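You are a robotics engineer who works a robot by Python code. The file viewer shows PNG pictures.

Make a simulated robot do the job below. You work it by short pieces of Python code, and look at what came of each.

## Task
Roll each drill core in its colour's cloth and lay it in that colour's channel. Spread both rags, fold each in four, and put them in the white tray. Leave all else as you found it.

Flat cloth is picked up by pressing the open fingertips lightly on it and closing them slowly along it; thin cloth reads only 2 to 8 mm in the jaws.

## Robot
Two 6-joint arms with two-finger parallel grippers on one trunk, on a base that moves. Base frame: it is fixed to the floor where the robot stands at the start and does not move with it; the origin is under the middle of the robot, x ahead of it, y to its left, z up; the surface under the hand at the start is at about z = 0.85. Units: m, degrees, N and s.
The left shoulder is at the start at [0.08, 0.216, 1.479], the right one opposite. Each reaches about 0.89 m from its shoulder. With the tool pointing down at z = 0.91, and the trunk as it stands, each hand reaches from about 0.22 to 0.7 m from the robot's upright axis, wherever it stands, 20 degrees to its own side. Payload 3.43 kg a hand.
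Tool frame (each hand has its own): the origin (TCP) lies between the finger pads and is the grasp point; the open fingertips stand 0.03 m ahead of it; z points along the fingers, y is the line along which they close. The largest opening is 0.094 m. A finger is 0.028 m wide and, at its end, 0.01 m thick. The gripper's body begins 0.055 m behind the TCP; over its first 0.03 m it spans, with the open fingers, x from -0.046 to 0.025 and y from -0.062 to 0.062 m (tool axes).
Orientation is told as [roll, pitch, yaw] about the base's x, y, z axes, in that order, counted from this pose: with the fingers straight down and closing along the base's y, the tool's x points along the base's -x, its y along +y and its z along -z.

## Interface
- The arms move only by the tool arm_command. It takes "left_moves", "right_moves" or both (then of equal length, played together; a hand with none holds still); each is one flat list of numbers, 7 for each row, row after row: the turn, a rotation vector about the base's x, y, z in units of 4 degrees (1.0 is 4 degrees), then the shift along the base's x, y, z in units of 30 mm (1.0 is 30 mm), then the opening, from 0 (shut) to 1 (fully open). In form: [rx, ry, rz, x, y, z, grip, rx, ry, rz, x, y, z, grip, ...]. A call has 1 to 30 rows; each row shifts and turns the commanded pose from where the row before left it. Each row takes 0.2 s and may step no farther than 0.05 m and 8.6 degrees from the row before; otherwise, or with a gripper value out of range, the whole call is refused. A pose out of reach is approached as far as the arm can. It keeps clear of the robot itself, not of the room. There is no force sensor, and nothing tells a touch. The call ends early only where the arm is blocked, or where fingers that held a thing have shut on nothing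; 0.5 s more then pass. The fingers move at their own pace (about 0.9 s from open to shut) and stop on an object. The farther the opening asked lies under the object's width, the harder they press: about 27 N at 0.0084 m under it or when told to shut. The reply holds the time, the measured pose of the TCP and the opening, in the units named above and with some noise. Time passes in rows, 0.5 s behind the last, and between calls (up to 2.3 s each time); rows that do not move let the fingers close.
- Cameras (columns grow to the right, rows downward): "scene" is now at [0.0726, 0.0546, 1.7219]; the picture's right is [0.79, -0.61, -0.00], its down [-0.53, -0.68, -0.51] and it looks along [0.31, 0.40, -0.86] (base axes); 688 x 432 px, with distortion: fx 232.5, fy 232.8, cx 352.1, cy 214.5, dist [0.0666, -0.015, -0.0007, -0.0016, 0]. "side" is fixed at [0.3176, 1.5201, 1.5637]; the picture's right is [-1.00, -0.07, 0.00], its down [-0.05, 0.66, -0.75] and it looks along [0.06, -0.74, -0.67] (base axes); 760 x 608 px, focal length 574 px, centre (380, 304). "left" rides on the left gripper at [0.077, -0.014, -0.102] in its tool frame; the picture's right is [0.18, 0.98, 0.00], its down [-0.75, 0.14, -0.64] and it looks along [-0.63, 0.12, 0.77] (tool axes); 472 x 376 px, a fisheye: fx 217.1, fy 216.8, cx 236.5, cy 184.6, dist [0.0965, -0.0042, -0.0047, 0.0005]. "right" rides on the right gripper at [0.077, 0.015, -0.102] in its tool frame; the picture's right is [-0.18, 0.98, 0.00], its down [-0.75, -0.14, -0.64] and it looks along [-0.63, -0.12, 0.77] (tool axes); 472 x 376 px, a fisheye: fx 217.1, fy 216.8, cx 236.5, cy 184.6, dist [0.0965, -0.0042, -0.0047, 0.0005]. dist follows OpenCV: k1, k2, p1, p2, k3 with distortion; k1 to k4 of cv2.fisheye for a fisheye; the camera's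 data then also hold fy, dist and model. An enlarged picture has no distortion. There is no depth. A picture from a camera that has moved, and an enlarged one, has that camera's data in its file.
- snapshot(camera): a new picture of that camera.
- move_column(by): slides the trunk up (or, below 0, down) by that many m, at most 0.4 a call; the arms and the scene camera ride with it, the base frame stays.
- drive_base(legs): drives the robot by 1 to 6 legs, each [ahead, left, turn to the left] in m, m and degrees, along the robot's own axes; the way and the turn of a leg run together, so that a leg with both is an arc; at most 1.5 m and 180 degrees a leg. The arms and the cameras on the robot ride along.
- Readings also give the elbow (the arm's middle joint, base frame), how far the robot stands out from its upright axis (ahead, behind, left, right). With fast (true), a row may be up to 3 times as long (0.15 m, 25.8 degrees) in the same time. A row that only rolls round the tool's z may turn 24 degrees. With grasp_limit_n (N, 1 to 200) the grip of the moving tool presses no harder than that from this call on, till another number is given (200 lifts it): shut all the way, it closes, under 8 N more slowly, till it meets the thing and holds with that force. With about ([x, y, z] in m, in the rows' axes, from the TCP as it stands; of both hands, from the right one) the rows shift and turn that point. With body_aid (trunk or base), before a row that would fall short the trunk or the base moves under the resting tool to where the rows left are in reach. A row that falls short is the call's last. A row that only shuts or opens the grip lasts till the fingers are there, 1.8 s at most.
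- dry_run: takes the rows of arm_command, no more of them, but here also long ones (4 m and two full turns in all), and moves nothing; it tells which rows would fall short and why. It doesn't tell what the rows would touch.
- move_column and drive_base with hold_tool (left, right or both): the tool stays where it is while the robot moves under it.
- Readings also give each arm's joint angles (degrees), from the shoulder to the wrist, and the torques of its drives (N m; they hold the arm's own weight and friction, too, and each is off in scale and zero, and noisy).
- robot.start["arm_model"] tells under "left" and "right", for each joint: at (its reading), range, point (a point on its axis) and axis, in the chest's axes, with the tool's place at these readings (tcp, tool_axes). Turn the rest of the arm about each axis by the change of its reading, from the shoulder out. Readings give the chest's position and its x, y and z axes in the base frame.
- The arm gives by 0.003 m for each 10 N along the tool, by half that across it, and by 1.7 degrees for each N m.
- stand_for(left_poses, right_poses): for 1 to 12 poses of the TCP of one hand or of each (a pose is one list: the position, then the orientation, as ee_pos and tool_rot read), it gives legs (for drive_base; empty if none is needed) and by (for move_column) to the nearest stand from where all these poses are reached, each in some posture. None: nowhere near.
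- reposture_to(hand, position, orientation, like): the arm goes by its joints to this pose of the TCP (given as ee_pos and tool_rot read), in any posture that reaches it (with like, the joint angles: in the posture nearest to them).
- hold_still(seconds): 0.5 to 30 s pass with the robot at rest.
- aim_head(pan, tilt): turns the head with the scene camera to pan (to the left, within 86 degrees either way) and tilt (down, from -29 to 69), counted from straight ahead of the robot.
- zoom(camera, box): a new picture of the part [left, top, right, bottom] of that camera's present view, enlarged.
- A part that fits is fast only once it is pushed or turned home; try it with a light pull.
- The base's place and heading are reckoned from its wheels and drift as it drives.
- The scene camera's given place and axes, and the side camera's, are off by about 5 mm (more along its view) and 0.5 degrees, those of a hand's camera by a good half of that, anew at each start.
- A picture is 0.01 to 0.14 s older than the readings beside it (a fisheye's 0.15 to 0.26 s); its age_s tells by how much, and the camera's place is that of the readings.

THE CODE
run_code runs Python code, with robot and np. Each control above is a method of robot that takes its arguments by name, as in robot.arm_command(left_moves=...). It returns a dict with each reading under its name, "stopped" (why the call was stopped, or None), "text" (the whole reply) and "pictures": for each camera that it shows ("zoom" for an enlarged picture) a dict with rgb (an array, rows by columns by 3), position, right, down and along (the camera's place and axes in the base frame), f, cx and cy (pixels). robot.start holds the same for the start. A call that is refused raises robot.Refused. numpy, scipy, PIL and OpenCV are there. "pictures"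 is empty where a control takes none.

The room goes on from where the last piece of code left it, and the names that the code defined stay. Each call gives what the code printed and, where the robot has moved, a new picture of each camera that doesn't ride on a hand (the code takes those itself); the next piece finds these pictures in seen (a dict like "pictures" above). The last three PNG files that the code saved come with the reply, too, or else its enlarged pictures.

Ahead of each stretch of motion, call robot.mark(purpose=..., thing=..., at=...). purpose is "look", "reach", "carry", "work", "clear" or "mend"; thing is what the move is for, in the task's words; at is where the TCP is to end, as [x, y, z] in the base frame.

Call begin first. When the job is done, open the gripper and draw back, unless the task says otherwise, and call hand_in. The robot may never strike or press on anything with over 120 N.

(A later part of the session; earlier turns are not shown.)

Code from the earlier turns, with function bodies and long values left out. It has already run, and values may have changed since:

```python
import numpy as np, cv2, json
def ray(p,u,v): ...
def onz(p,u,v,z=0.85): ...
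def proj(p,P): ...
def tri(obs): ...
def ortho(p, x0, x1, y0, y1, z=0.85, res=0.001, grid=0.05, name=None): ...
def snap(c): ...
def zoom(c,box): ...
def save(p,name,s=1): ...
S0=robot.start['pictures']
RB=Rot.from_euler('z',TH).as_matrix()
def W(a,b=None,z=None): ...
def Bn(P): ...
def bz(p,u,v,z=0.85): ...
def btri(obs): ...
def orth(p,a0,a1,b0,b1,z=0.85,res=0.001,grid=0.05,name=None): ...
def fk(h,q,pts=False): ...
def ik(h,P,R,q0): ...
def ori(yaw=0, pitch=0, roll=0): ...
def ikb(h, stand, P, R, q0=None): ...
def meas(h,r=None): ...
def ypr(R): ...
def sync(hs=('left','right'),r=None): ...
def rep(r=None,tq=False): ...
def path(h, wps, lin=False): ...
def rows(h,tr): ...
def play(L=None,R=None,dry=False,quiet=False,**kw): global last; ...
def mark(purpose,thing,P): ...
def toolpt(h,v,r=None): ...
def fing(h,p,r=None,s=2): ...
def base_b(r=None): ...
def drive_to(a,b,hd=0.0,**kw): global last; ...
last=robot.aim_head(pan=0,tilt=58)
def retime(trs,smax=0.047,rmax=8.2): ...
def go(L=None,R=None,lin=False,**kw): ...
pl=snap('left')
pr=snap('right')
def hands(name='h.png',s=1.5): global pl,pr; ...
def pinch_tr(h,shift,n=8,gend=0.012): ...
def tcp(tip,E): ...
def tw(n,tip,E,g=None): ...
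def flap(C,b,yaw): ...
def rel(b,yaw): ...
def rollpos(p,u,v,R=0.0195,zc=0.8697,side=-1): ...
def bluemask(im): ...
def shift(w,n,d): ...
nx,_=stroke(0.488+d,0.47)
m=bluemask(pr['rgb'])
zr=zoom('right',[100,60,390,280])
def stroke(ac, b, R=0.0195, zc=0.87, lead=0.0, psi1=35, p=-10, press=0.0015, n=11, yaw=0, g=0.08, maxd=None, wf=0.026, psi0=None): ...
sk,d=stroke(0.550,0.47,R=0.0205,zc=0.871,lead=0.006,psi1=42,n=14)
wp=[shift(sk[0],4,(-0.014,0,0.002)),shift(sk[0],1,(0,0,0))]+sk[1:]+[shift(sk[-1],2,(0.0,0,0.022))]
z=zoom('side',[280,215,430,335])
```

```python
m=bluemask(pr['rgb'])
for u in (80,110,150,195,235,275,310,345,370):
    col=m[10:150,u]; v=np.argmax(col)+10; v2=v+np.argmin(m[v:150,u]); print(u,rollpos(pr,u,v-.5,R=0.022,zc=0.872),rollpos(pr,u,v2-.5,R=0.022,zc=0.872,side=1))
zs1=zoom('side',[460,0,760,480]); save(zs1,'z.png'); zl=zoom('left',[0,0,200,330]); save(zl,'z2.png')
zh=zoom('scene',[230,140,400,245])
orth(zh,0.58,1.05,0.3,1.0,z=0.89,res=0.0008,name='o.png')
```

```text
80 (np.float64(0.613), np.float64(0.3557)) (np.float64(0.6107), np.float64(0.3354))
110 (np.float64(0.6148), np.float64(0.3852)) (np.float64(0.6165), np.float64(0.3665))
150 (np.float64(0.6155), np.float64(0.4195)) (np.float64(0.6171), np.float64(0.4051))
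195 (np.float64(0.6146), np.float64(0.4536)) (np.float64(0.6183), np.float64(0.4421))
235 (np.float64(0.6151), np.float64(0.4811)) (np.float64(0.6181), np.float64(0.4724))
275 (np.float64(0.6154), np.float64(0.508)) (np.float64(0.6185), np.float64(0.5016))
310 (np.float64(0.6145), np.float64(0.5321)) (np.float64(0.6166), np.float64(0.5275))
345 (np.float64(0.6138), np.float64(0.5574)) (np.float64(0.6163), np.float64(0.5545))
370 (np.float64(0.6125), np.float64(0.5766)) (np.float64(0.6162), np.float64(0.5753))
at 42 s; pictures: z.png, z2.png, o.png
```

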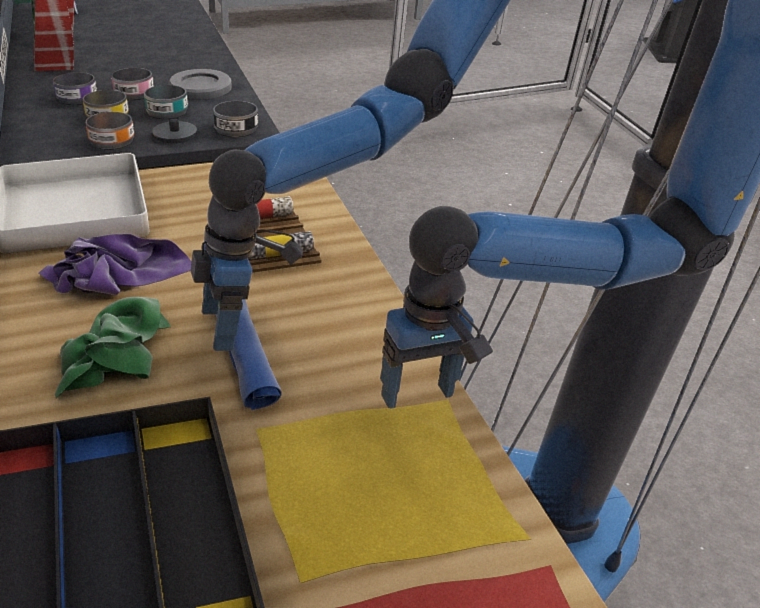

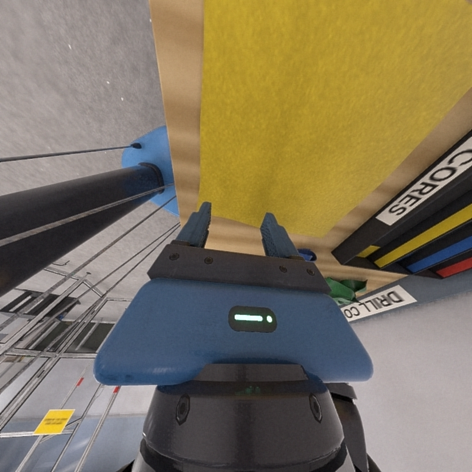

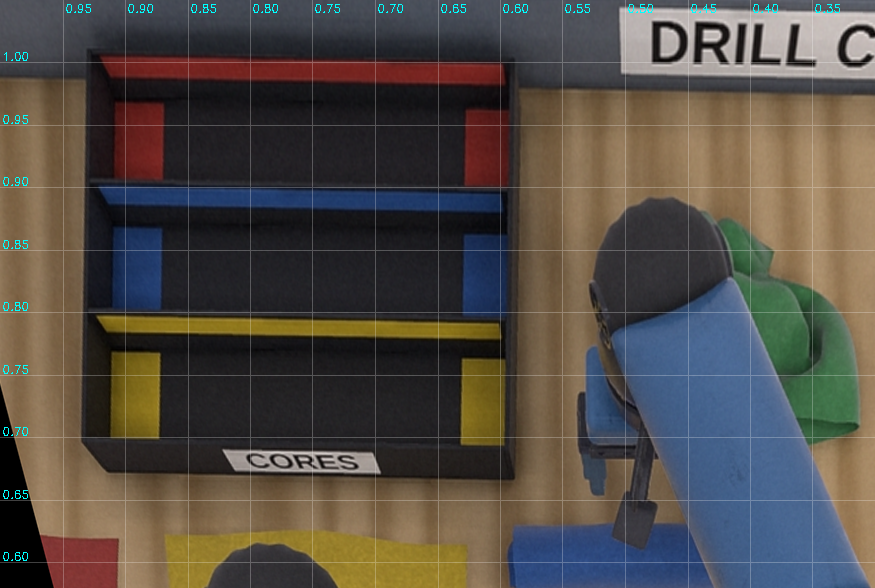

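```python
def plane(p,a,b):
    o,d1=ray(p,*a); _,d2=ray(p,*b); n=np.cross(d1,d2); n/=np.linalg.norm(n); return n,n@o
def cut(pa,pb,z):
    A=np.array([pa[0],pb[0],[0,0,1]]); return Bn(np.linalg.solve(A,[pa[1],pb[1],z]))
sidel={'s1':((464,390),(617,0)),'s2':((493,428),(655,0)),'s3':((510,452),(668,0)),'s4':((614,555),(725,250))}
leftl={'l1':((165,189),(0,245)),'l2':((172,199),(60,272)),'l3':((178,221),(100,282)),'l0':((135,145),(0,160))}
cb=np.array(base_b()[:2])+[0.002,0.018]
for a in sidel:
    for b in leftl:
        print(a,b,[(cut(plane(zs1,*sidel[a]),plane(zl,*leftl[b]),z)[:2]-cb).round(3) for z in (0.3,0.85,1.2)])
for ra in (0.12,0.15,0.18):
  for cz in (1.42,1.36,1.30,1.25):
    print(ra,cz,'blue',[ikb('left',(ra,0.48,cz),(0.85,0.76,z),ori(-90,p))[1] for p,z in ((-10,0.9),(-15,0.9),(-20,0.9))],'red',[ikb('right',(ra,0.98,cz),(0.953,0.76,z),ori(90,p))[1] for p,z in ((-10,0.9),(-15,0.9),(-20,0.9))])
```

```text
s1 l1 [array([0.366, 0.155]), array([0.335, 0.214]), array([0.315, 0.251])]
s1 l2 [array([0.438, 0.246]), array([0.33 , 0.207]), array([0.261, 0.182])]
s1 l3 [array([ 0.045, -0.252]), array([0.171, 0.006]), array([0.251, 0.169])]
s1 l0 [array([0.508, 0.334]), array([0.38 , 0.271]), array([0.299, 0.231])]
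s2 l1 [array([0.183, 0.063]), array([0.211, 0.151]), array([0.229, 0.208])]
s2 l2 [array([ 0.129, -0.002]), array([0.111, 0.031]), array([0.099, 0.052])]
s2 l3 [array([-0.854, -1.176]), array([-0.413, -0.595]), array([-0.133, -0.225])]
s2 l0 [array([0.382, 0.3  ]), array([0.291, 0.247]), array([0.234, 0.213])]
s3 l1 [array([0.06, 0.  ]), array([0.138, 0.114]), array([0.188, 0.187])]
s3 l2 [array([-0.093, -0.181]), array([-0.022, -0.076]), array([ 0.022, -0.009])]
s3 l3 [array([-1.464, -1.803]), array([-0.775, -0.967]), array([-0.337, -0.434])]
s3 l0 [array([0.292, 0.275]), array([0.238, 0.232]), array([0.203, 0.204])]
s4 l1 [array([-0.755, -0.412]), array([-0.446, -0.181]), array([-0.25 , -0.034])]
s4 l2 [array([-3.052, -2.56 ]), array([-2.243, -1.862]), array([-1.728, -1.417])]
s4 l3 [array([6.357, 6.238]), array([4.357, 4.31 ]), array([3.085, 3.084])]
s4 l0 [array([-0.15 ,  0.153]), array([-0.105,  0.137]), array([-0.077,  0.127])]
0.12 1.42 blue [np.float64(0.0087), np.float64(0.0), np.float64(0.0)] red [np.float64(0.0803), np.float64(0.0708), np.float64(0.0619)]
0.12 1.36 blue [np.float64(0.0), np.float64(0.0), np.float64(0.0)] red [np.float64(0.0606), np.float64(0.0502), np.float64(0.0403)]
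0.12 1.3 blue [np.float64(0.0), np.float64(0.0), np.float64(0.0)] red [np.float64(0.0453), np.float64(0.0342), np.float64(0.0235)]
0.12 1.25 blue [np.float64(0.0), np.float64(0.0), np.float64(0.0)] red [np.float64(0.0358), np.float64(0.0243), np.float64(0.013)]
0.15 1.42 blue [np.float64(0.0), np.float64(0.0), np.float64(0.0)] red [np.float64(0.0582), np.float64(0.0484), np.float64(0.039)]
0.15 1.36 blue [np.float64(0.0), np.float64(0.0), np.float64(0.0)] red [np.float64(0.0386), np.float64(0.0279), np.float64(0.0175)]
0.15 1.3 blue [np.float64(0.0), np.float64(0.0), np.float64(0.0)] red [np.float64(0.0235), np.float64(0.0121), np.float64(0.001)]
0.15 1.25 blue [np.float64(0.0), np.float64(0.0), np.float64(0.0)] red [np.float64(0.0142), np.float64(0.0024), np.float64(0.0)]
0.18 1.42 blue [np.float64(0.0), np.float64(0.0), np.float64(0.0)] red [np.float64(0.0366), np.float64(0.0263), np.float64(0.0166)]
0.18 1.36 blue [np.float64(0.0), np.float64(0.0), np.float64(0.0)] red [np.float64(0.0171), np.float64(0.006), np.float64(0.0)]
0.18 1.3 blue [np.float64(0.0), np.float64(0.0), np.float64(0.0)] red [np.float64(0.0021), np.float64(0.0), np.float64(0.0)]
0.18 1.25 blue [np.float64(0.0), np.float64(0.0), np.float64(0.0)] red [np.float64(0.0), np.float64(0.0), np.float64(0.0)]
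at 42 s; pictures: none, as the robot has not moved
```

```python
def camat(h,P,E):
    p0=S0[h]; P0,Rr=meas(h,robot.start); R=ori(*E); M=RB@R@Rr.T@RB.T
    q={k:v for k,v in p0.items() if k!='rgb'}
    q['position']=W(P)+M@(p0['position']-W(P0))
    for k in ('right','down','along'): q[k]=M@p0[k]
    return q
cl=camat('left',(0.3935,0.5572,0.882),(-90.2,0,0)); cr=camat('right',(0.3897,0.3867,0.8815),(89.8,0,0))
LL={'A':((205,58),(0,98)),'B':((205,90),(0,222)),'C':((208,202),(0,375)),'D':((208,205),(0,410))}
RR={'A':((506,32),(708,60)),'B':((506,36),(708,95)),'C':((502,205),(708,350)),'D':((502,227),(708,450))}
for a,b in [('A','C'),('A','D'),('B','C'),('B','D'),('C','A'),('C','B'),('D','A'),('D','B')]:
    print(a,b,[(cut(plane(cl,*(np.array(LL[a])/1.5)),plane(cr,*(np.array(RR[b])/1.5)),z)[:2]-[0.038,0.479]).round(3) for z in (0.3,0.85,1.2)])
```

```text
A C [array([0.217, 0.11 ]), array([0.008, 0.109]), array([-0.125,  0.108])]
A D [array([0.222, 0.11 ]), array([0.093, 0.119]), array([0.01 , 0.124])]
B C [array([0.219, 0.109]), array([0.105, 0.037]), array([ 0.033, -0.008])]
B D [array([0.222, 0.11 ]), array([0.149, 0.06 ]), array([0.102, 0.027])]
C A [array([ 0.15 , -0.159]), array([ 0.003, -0.151]), array([-0.091, -0.145])]
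C B [array([ 0.144, -0.164]), array([ 0.042, -0.119]), array([-0.023, -0.091])]
D A [array([ 0.146, -0.159]), array([ 0.037, -0.153]), array([-0.033, -0.149])]
D B [array([ 0.141, -0.164]), array([ 0.068, -0.124]), array([ 0.021, -0.099])]
at 42 s; pictures: none, as the robot has not moved
```

```python
def grip_pose(C,E,e=0.008):
    return np.array(C,float)+ori(*E)@np.array([0,0,e-0.03])
E=(-90,-15,0); G=grip_pose((0.617,0.47,0.8715),E); u=ori(*E)[:,2]
mark('reach','blue roll',G)
Lw=[(3,(0.45,0.66,0.95),None,None),(7,G-0.05*u+[0,0.02,0],E,0.064),(2,G-0.028*u,E,None),(3,G,E,None),(1,G,E,0.0),(3,G,E,0.0)]
Rw=[(3,(0.62,0.40,0.97),None,None),(6,(0.50,0.24,0.99),(15,0,0),0.06)]
go(Lw,Rw,dry=True); go(Lw,Rw)
hands(); z=zoom('side',[280,215,430,335]); save(z,'z.png')
```

```text
left rows 19 max step 0.0416 max turn 3.2
right rows 19 max step 0.0444 max turn 4.3
every row is in reach
left P [0.6111 0.4694 0.8935] ypr [-90.  -14.8   0.2] open 0.0395 err mm [-0.2 -0.6  0.7] q [-26.7, 23.8, 0.0, 60.2, -7.3, -71.0, -61.2]
right P [0.5001 0.2392 0.99  ] ypr [14.8 -0.3  0.2] open 0.0602 err mm [ 0.1 -0.8 -0. ] q [3.1, 5.5, 0.0, 104.5, 0.2, -109.7, -18.3]
t 46.4 stopped None chest [0.039 0.479 1.479]
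at 46 s; pictures: scene, side, h.png, z.png
```

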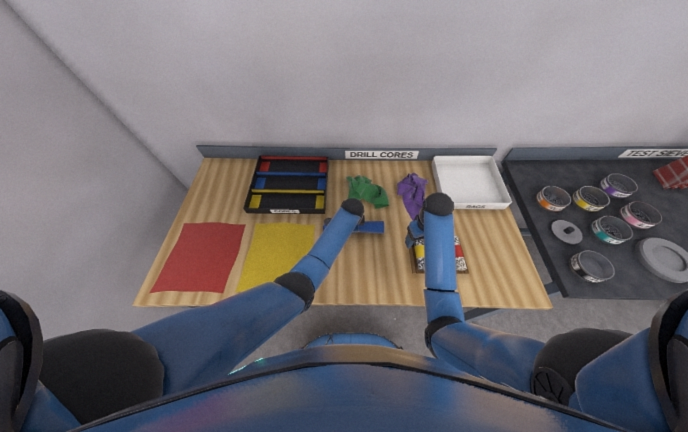

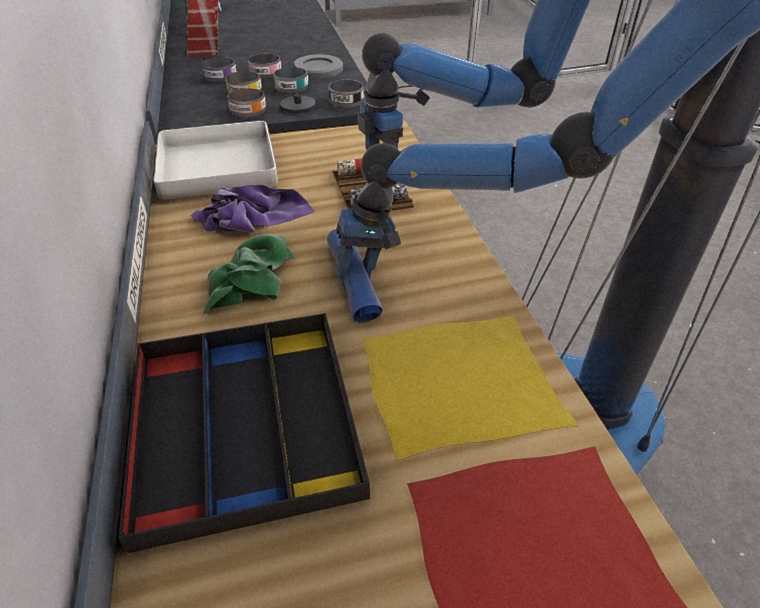

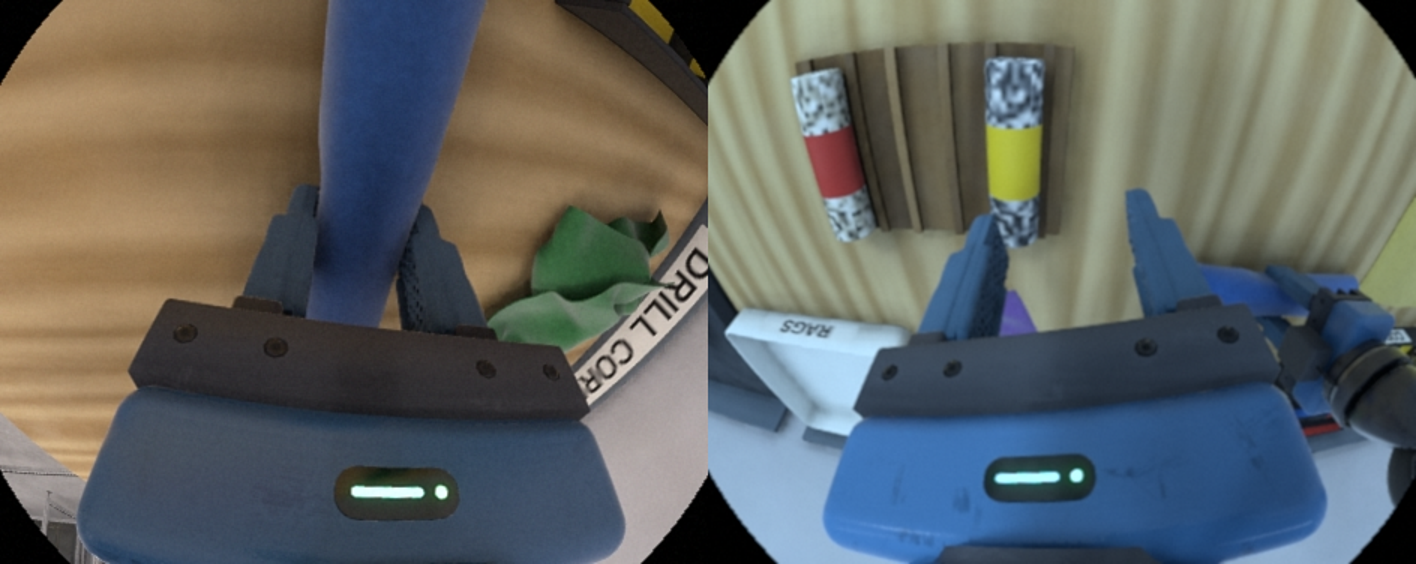

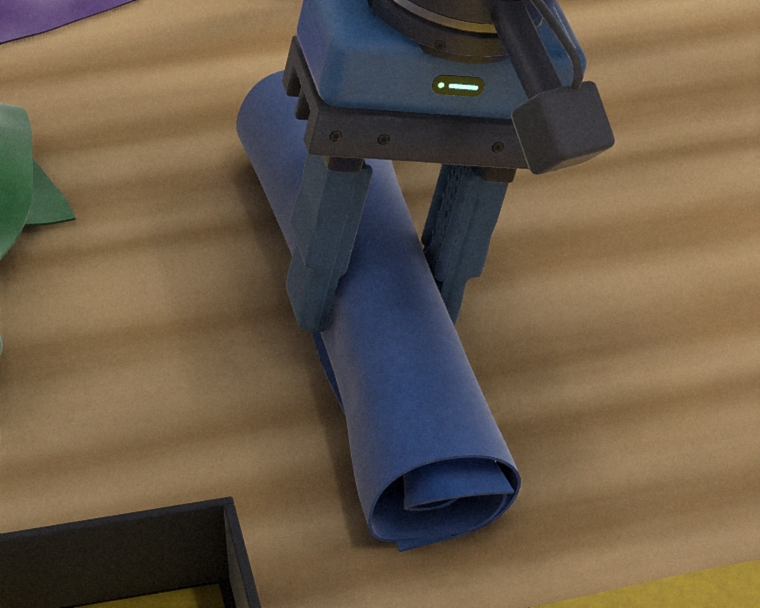

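```python
mark('carry','blue roll',(0.845,0.76,0.897))
go(L=[(3,G+[0,0.005,0.05],None,None),(4,(0.625,0.62,0.985),None,None),(4,(0.64,0.74,0.99),None,None)])
drive_to(0.115,0.48,-20,hold_tool='left')
hands(); z=zoom('side',[250,230,500,430]); save(z,'z.png')
zh=zoom('scene',[130,130,400,310]); orth(zh,0.3,1.05,0.3,1.1,z=0.89,res=0.001,name='o.png')
```

```text
left P [0.6394 0.7396 0.9904] ypr [-90.1 -15.2  -0. ] open 0.0392 err mm [-0.6 -0.4  0.4] q [6.1, 18.4, 0.0, 85.8, 1.5, -89.1, -95.5]
right P [0.4996 0.2395 0.9899] ypr [14.8 -0.2  0.1] open 0.0602 err mm [-0.4 -0.5 -0.1] q [3.1, 5.4, 0.0, 104.6, 0.2, -109.7, -18.3]
t 49.3 stopped None chest [0.04  0.479 1.479]
left P [0.6413 0.7354 0.9903] ypr [-90.4 -15.   -0.2] open 0.0392 err mm [0. 0. 0.] q [34.7, -2.3, 0.0, 112.2, 3.9, -95.4, -103.8]
right P [0.4652 0.0978 0.9898] ypr [-5.1 -0.2  0.1] open 0.0602 err mm [0. 0. 0.] q [3.1, 5.4, 0.0, 104.6, 0.2, -109.7, -18.3]
t 52.6 stopped None chest [0.115 0.48  1.479]
base [  0.1148   0.4797 -20.2   ]
at 53 s; pictures: scene, side, h.png, z.png, o.png
```

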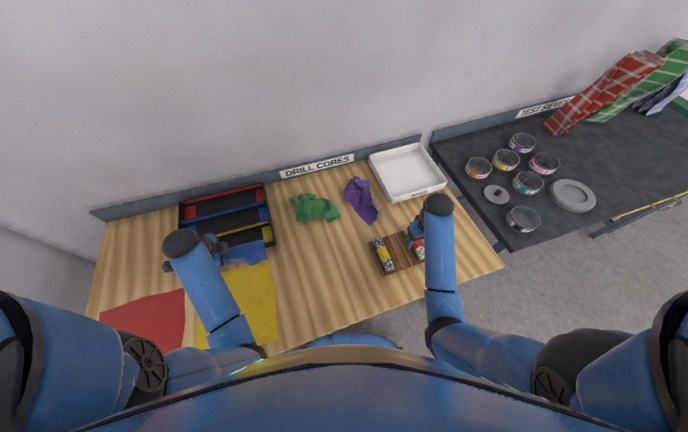

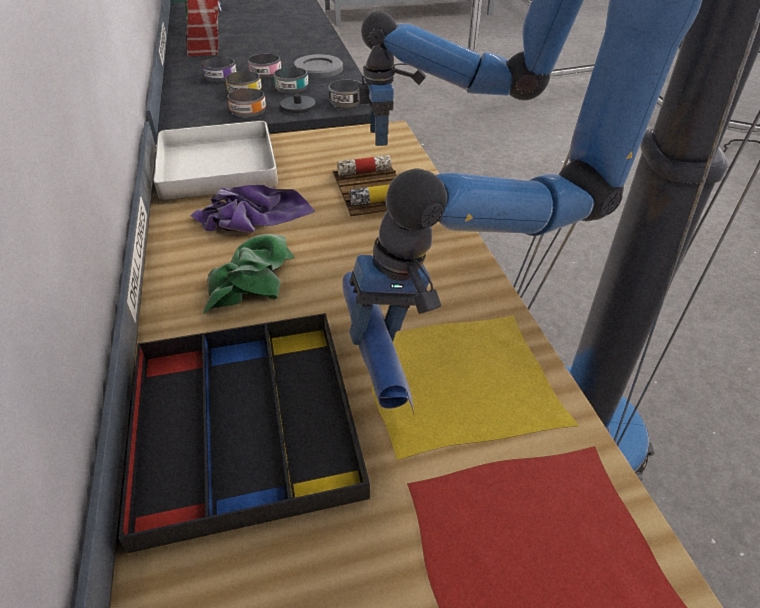

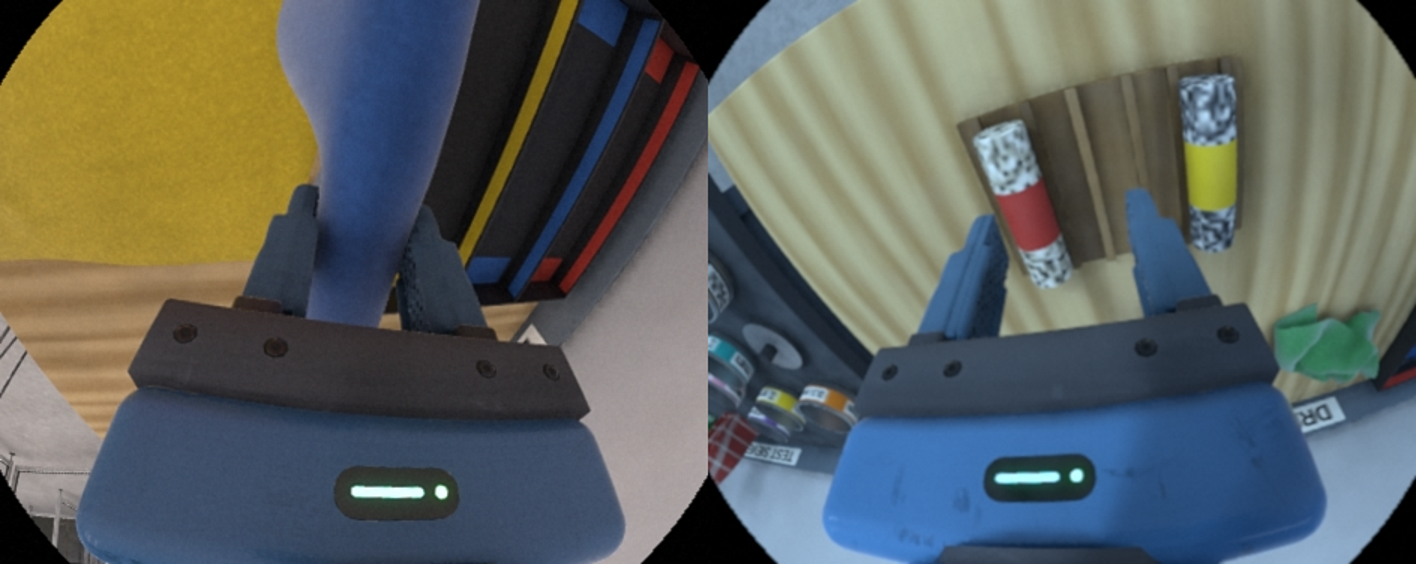

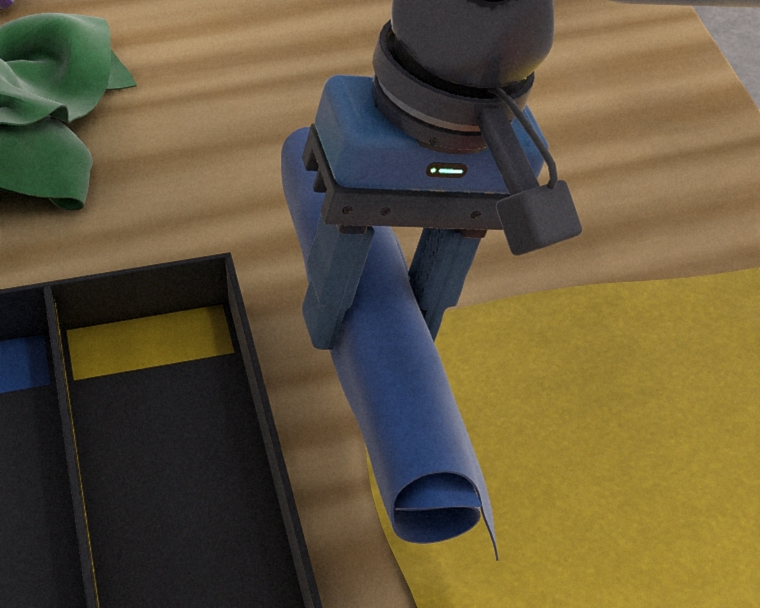

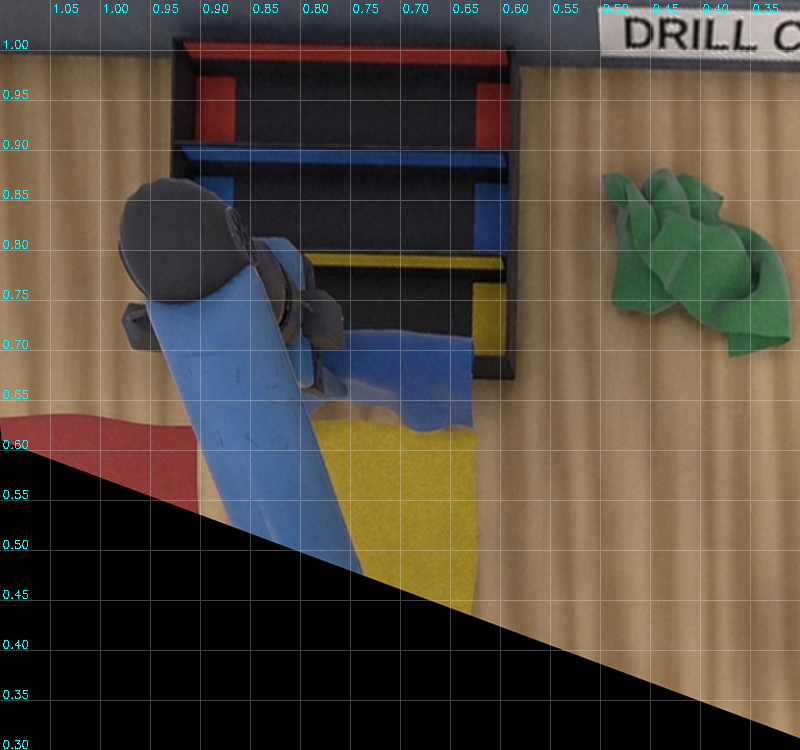

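```python
zl=zoom('left',[270,0,472,220]); zr=zoom('right',[150,20,380,210])
a=orth(zl,0.66,1.04,0.55,0.97,z=0.89,res=0.0007,grid=0.02); b=orth(zr,0.40,0.60,0.02,0.28,z=0.874,res=0.0005,grid=0.02)
save(a,'o.png'); save(b,'o2.png')
```

```text
at 53 s; pictures: o.png, o2.png
```

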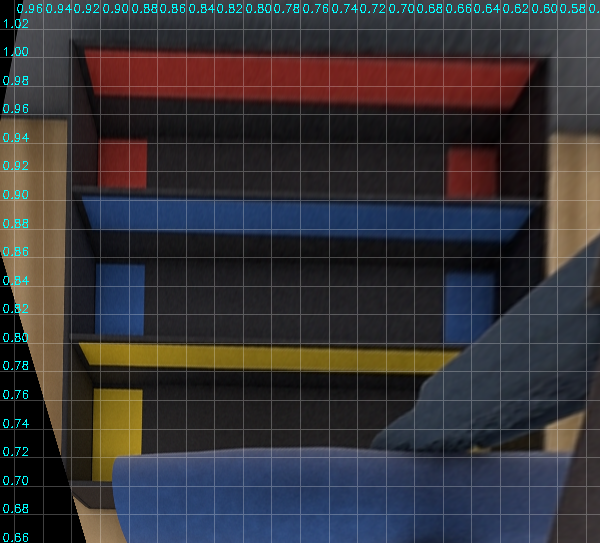

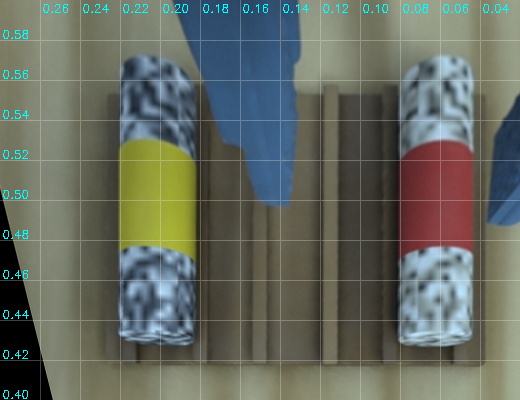

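```python
E=(-91,-15,0)
def gp(n,a,b,z,E,g=None): return (n,grip_pose((a,b,z),E),E,g)
Lw=[gp(6,0.85,0.754,0.95,E),gp(2,0.873,0.756,0.915,E),gp(1,0.872,0.756,0.903,E),gp(2,0.861,0.756,0.888,E),gp(3,0.851,0.756,0.8765,E)]
go(Lw,dry=True)
```

```text
left rows 15 max step 0.0433 max turn 0.2
every row is in reach
at 53 s; pictures: scene, side
```

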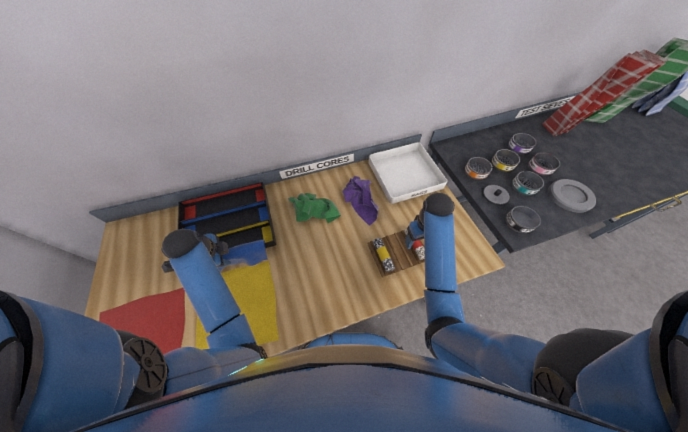

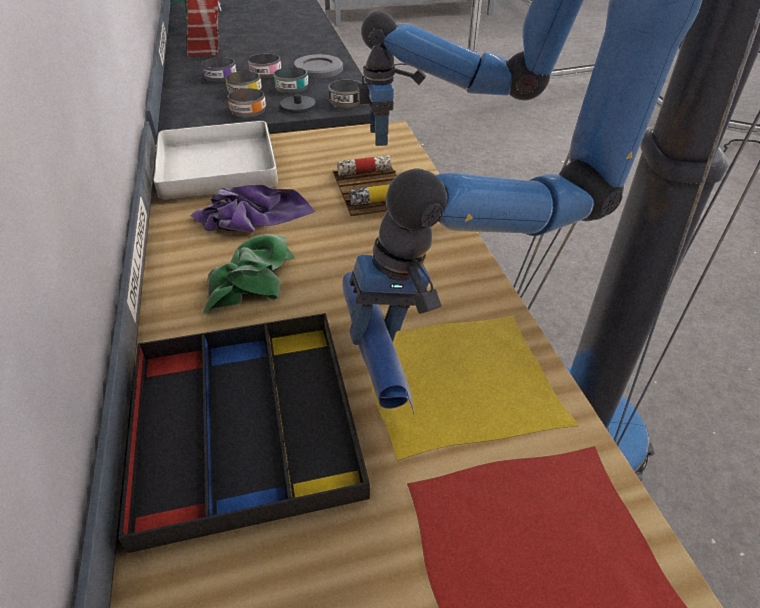

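```python
mark('carry','blue roll',Lw[-1][1])
go(Lw,quiet=True); rep(tq=True)
hands(); z=zoom('side',[170,330,370,530]); save(z,'z.png')
```

```text
left P [0.8444 0.7556 0.8985] ypr [-90.8 -15.    0.1] open 0.0392 err mm [-0.9 -0.4  0.7] q [31.3, 34.2, 0.0, 43.7, 3.1, -63.1, -102.8] tq [-0.69, 23.59, -0.29, 5.26, -0.05, 0.34, 0.03]
right P [0.4648 0.0981 0.99  ] ypr [-5.1 -0.2  0.1] open 0.0602 err mm [-0.4  0.3  0.2] q [3.1, 5.4, 0.0, 104.6, 0.2, -109.7, -18.3] tq [-0.64, 10.17, -0.06, 6.81, 0.1, -0.04, 0.06]
t 56.7 stopped None chest [0.114 0.48  1.479]
at 57 s; pictures: scene, side, h.png, z.png
```

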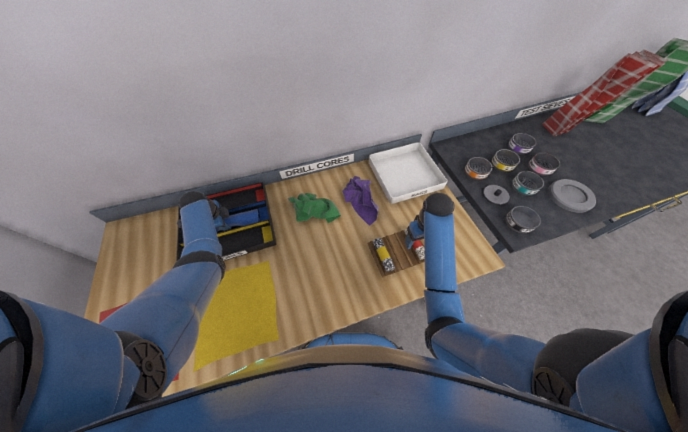

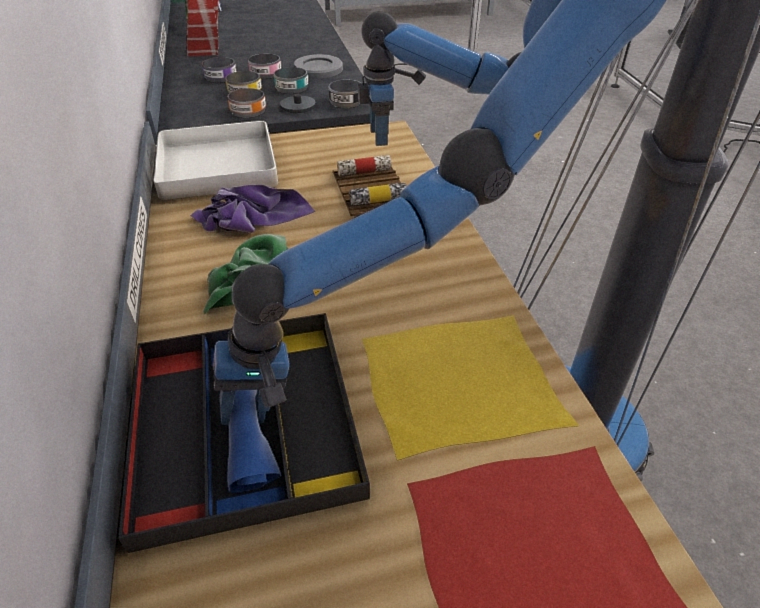

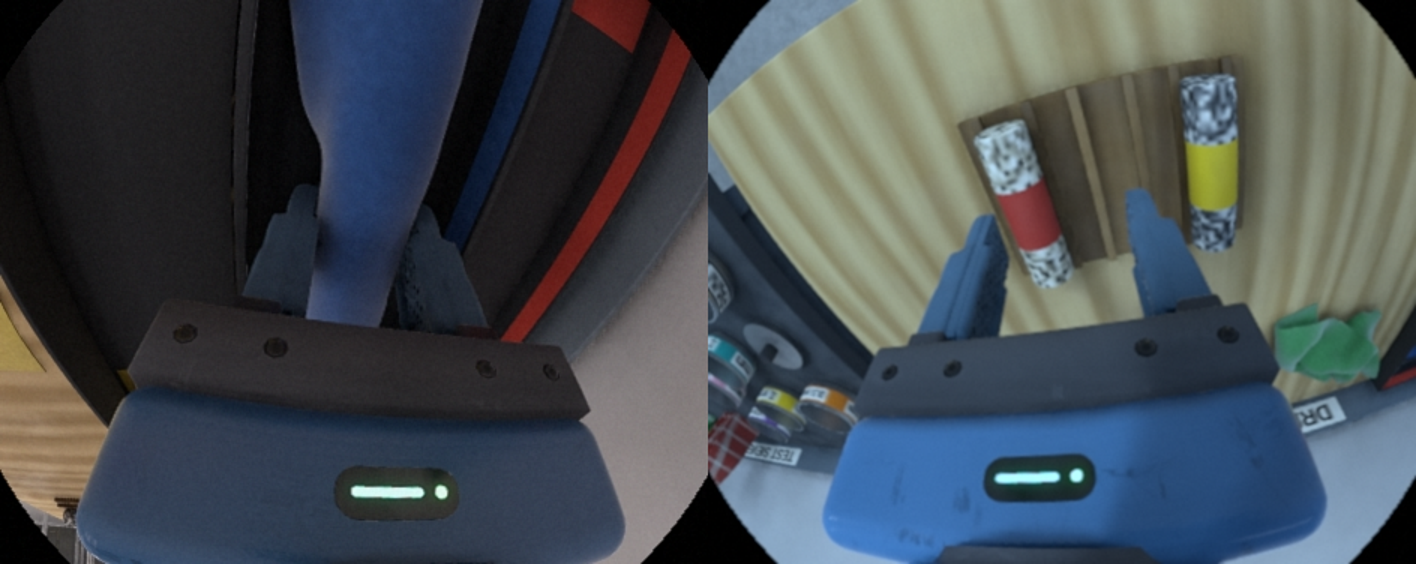

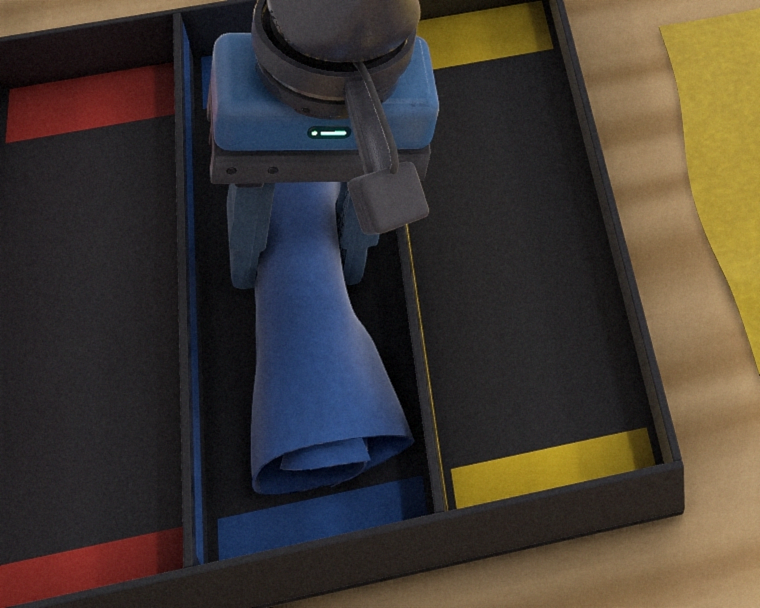

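```python
mark('clear','blue roll',(0.70,0.60,0.98))
G=grip_pose((0.851,0.756,0.8748),E); u=ori(*E)[:,2]
go(L=[(1,G,E,None),(2,G,E,0.051),(1,G,E,None),(2,G-0.018*u,E,None),(2,G-0.018*u+[0,0,0.035],E,None)],quiet=True)
mark('reach','red drill core',(0.501,0.062,0.895))
go(L=[(3,(0.78,0.70,0.98),(-75,-10,0),0.058),(6,(0.62,0.50,0.985),(-35,0,0),0.058)],
   R=[(4,(0.501,0.063,0.94),(0,0,0),0.058),(4,(0.501,0.062,0.895),None,None),(1,None,None,None)])
hands(); z=zoom('side',[170,330,370,530]); save(z,'z.png')
```

```text
left P [0.6192 0.4992 0.9854] ypr [-34.9  -0.2   0.3] open 0.0574 err mm [-0.8 -0.8  0.4] q [-3.3, 6.0, 0.0, 102.9, -0.4, -108.9, -11.3]
right P [0.5005 0.0619 0.8949] ypr [-0.2 -0.4  0.1] open 0.057 err mm [-0.5 -0.1 -0.1] q [5.6, 11.9, 0.0, 79.0, 0.3, -90.6, -25.8]
t 61.4 stopped None chest [0.114 0.48  1.479]
at 61 s; pictures: scene, side, h.png, z.png
```

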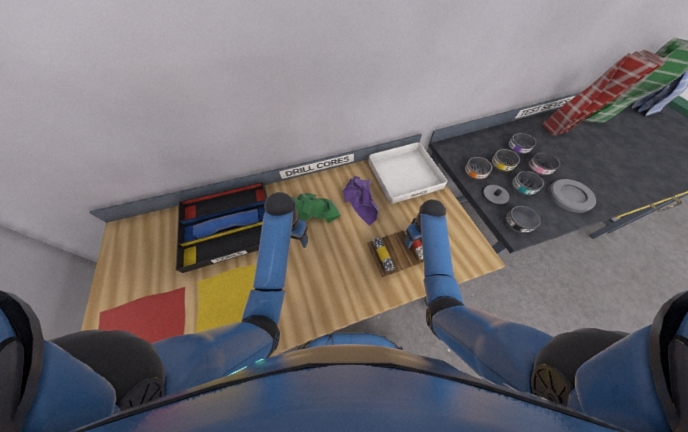

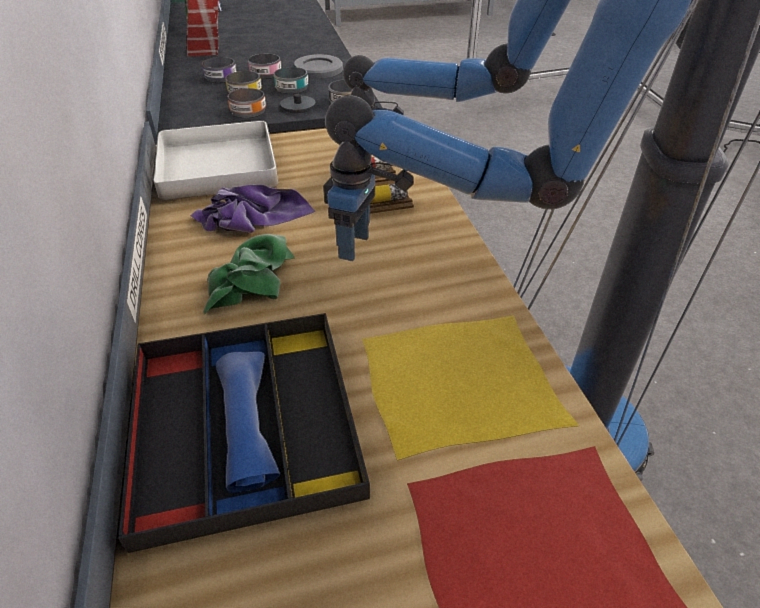

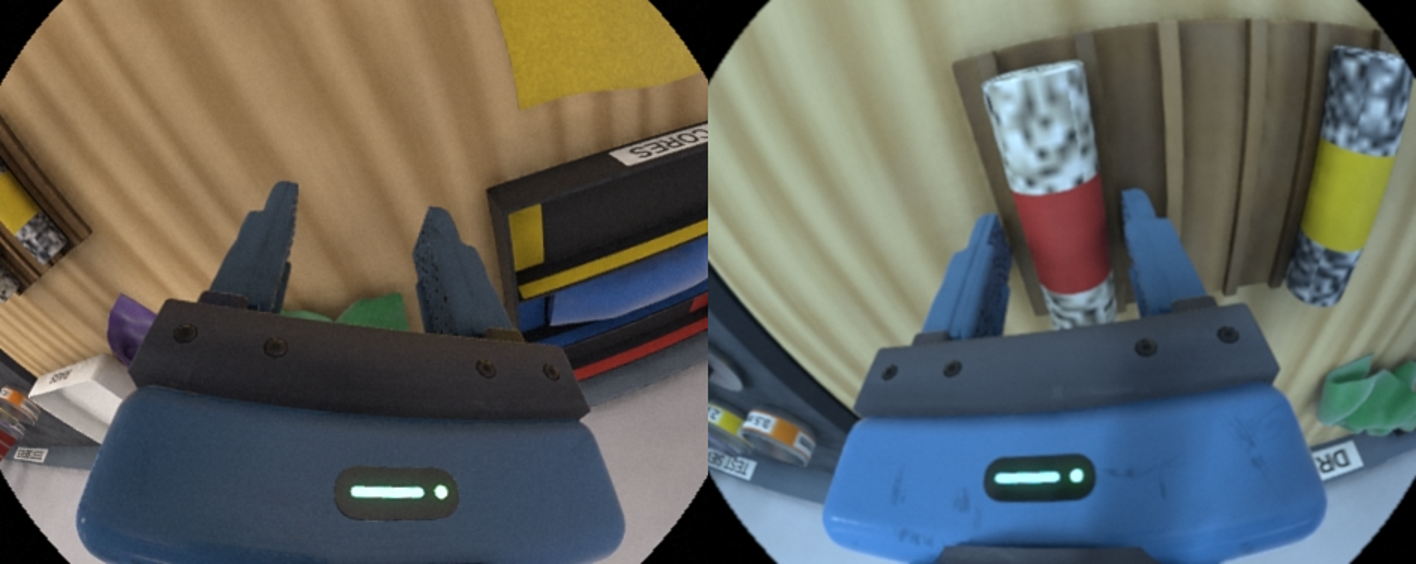

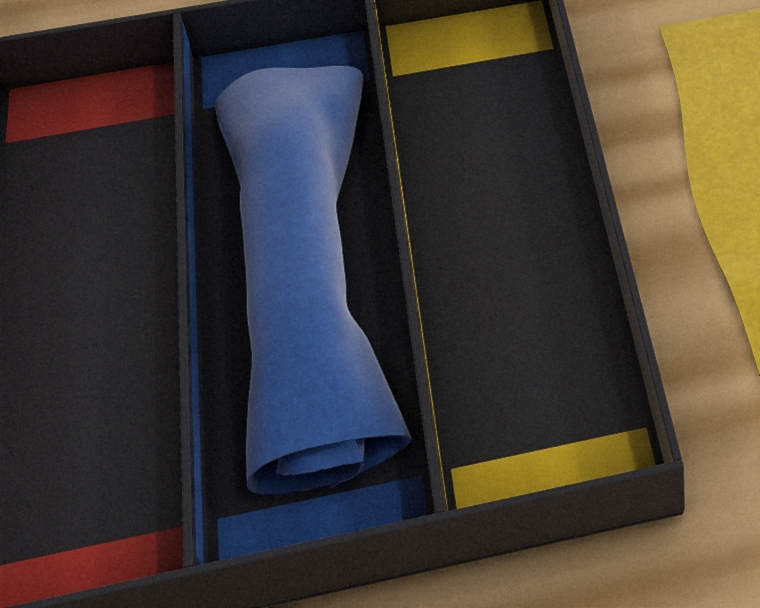

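```python
zh=zoom('scene',[80,250,300,385]); orth(zh,0.3,0.7,0.55,1.25,z=0.851,res=0.0007,name='o.png')
orth(pr,0.40,0.60,0.02,0.28,z=0.874,res=0.0005,grid=0.02,name='o2.png')
go(R=[(1,None,None,0.0)])
assert 0.033<last['right_opening']<0.04
mark('reach','yellow drill core',(0.501,0.202,0.895))
Lw=[(6,(0.53,0.28,0.975),(-8,0,0),None),(3,(0.501,0.203,0.94),(0,0,0),None),(4,(0.501,0.202,0.895),None,None),(1,None,None,None)]
Rw=[(2,(0.501,0.062,0.925),None,None),(6,(0.45,0.0,0.975),(40,0,0),None)]
go(Lw,Rw)
hands()
```

```text
left P [0.6196 0.4999 0.9854] ypr [-35.   -0.2   0.1] open 0.0574 err mm [-0.4 -0.1  0.4] q [-3.2, 6.1, 0.0, 102.9, -0.3, -108.8, -11.5]
right P [0.5002 0.0626 0.8953] ypr [-0.2 -0.3  0.3] open 0.0364 err mm [-0.8  0.6  0.3] q [5.6, 11.9, 0.0, 79.1, 0.4, -90.8, -25.8]
t 62.6 stopped None chest [0.114 0.48  1.479]
left P [0.5006 0.2008 0.8956] ypr [0.2 0.1 0.2] open 0.0574 err mm [-0.4 -1.2  0.6] q [-42.0, 27.6, 0.0, 55.6, 0.0, -83.5, 62.6]
right P [ 4.497e-01 -3.000e-04  9.749e-01] ypr [40.1 -0.2  0.1] open 0.0364 err mm [-0.3 -0.3 -0.1] q [16.3, 10.6, 0.0, 95.2, 0.2, -105.7, -76.7]
t 65.9 stopped None chest [0.114 0.479 1.479]
at 66 s; pictures: scene, side, o.png, o2.png, h.png
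```

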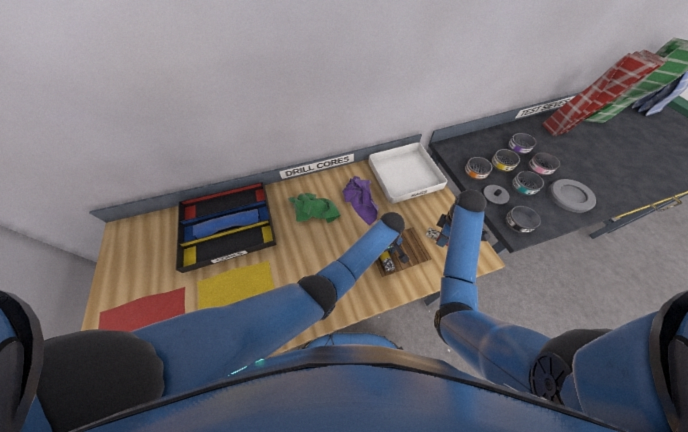

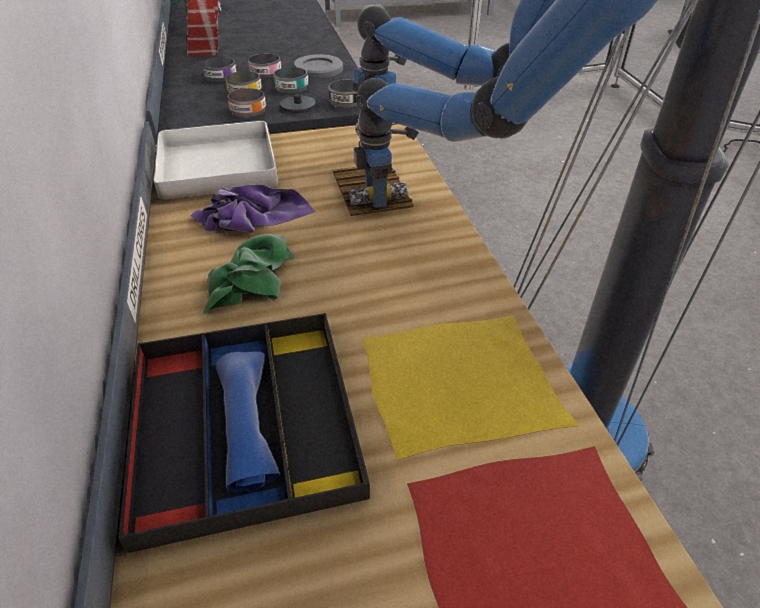

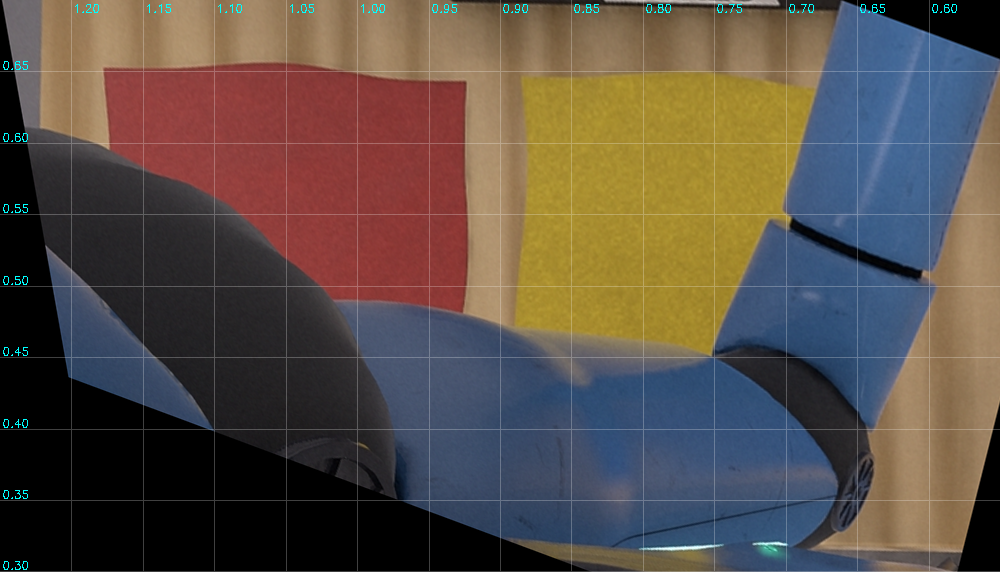

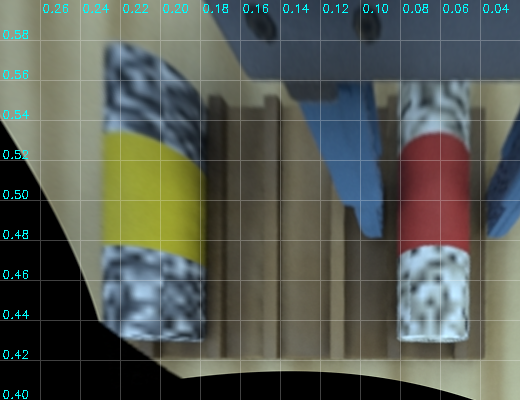

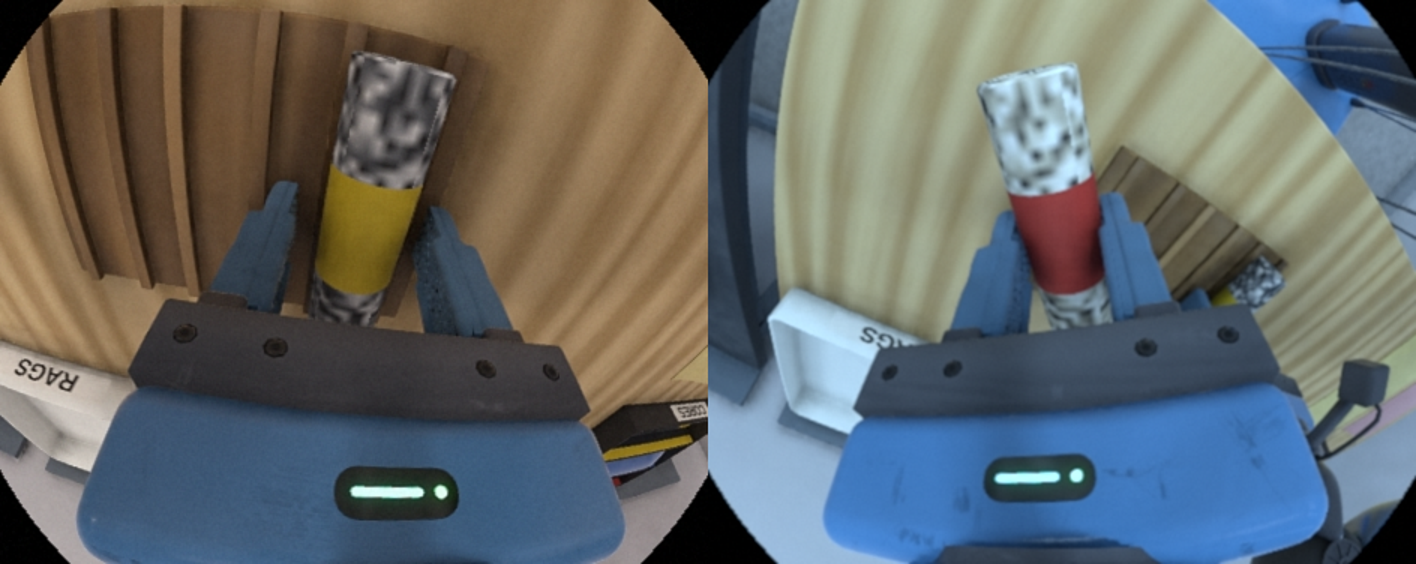

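```python
go(L=[(1,None,None,0.0)])
assert 0.033<last['left_opening']<0.04
mark('carry','yellow drill core',(0.485,0.756,0.8905))
Lw=[(2,(0.501,0.204,0.925),None,None),(7,(0.50,0.47,0.955),(-48,0,0),None),(7,(0.485,0.745,0.93),(-90,0,0),None),(2,(0.485,0.756,0.905),(-91.5,0,0),None)]
go(Lw,dry=True); go(Lw)
hands(); orth(pl,0.30,0.70,0.58,0.95,z=0.851,res=0.0007,grid=0.02,name='o.png')
```

```text
left P [0.5007 0.2011 0.8951] ypr [0.2 0.1 0.4] open 0.0364 err mm [-0.3 -0.9  0.1] q [-42.0, 27.7, 0.0, 55.4, -0.1, -83.5, 62.6]
right P [ 4.497e-01 -4.000e-04  9.748e-01] ypr [40.1 -0.2  0.1] open 0.0364 err mm [-0.3 -0.4 -0.2] q [16.3, 10.6, 0.0, 95.2, 0.2, -105.7, -76.7]
t 67.5 stopped None chest [0.114 0.479 1.479]
left rows 19 max step 0.0453 max turn 7.9
left hand would fall short: row 15, 16, 17, 18, 19 (row 15: the arm would meet the robot's body; short by 0.029 m and 4.0 degrees; no clear posture reaches the last pose from here; it does with the base -0.071 m ahead and 0.071 to the left; it does with the tool turned by [-4.0, 14.0, 0.0] degrees about the base axes; with body_aid the robot looks for a place from which the rows are in reach)
left P [0.4889 0.6732 0.9449] ypr [-79.4  -0.1  -0.2] open 0.036 err mm [  3.9 -82.8  39.9] q [25.5, -20.7, 0.0, 121.6, 0.2, -100.6, -84.5]
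right P [ 4.500e-01 -1.000e-04  9.748e-01] ypr [40.1 -0.2  0.1] open 0.0364 err mm [-0.  -0.1 -0.2] q [16.3, 10.6, 0.0, 95.2, 0.2, -105.7, -76.7]
t 71.6 stopped None chest [0.114 0.479 1.479]
at 72 s; pictures: scene, side, h.png, o.png
```

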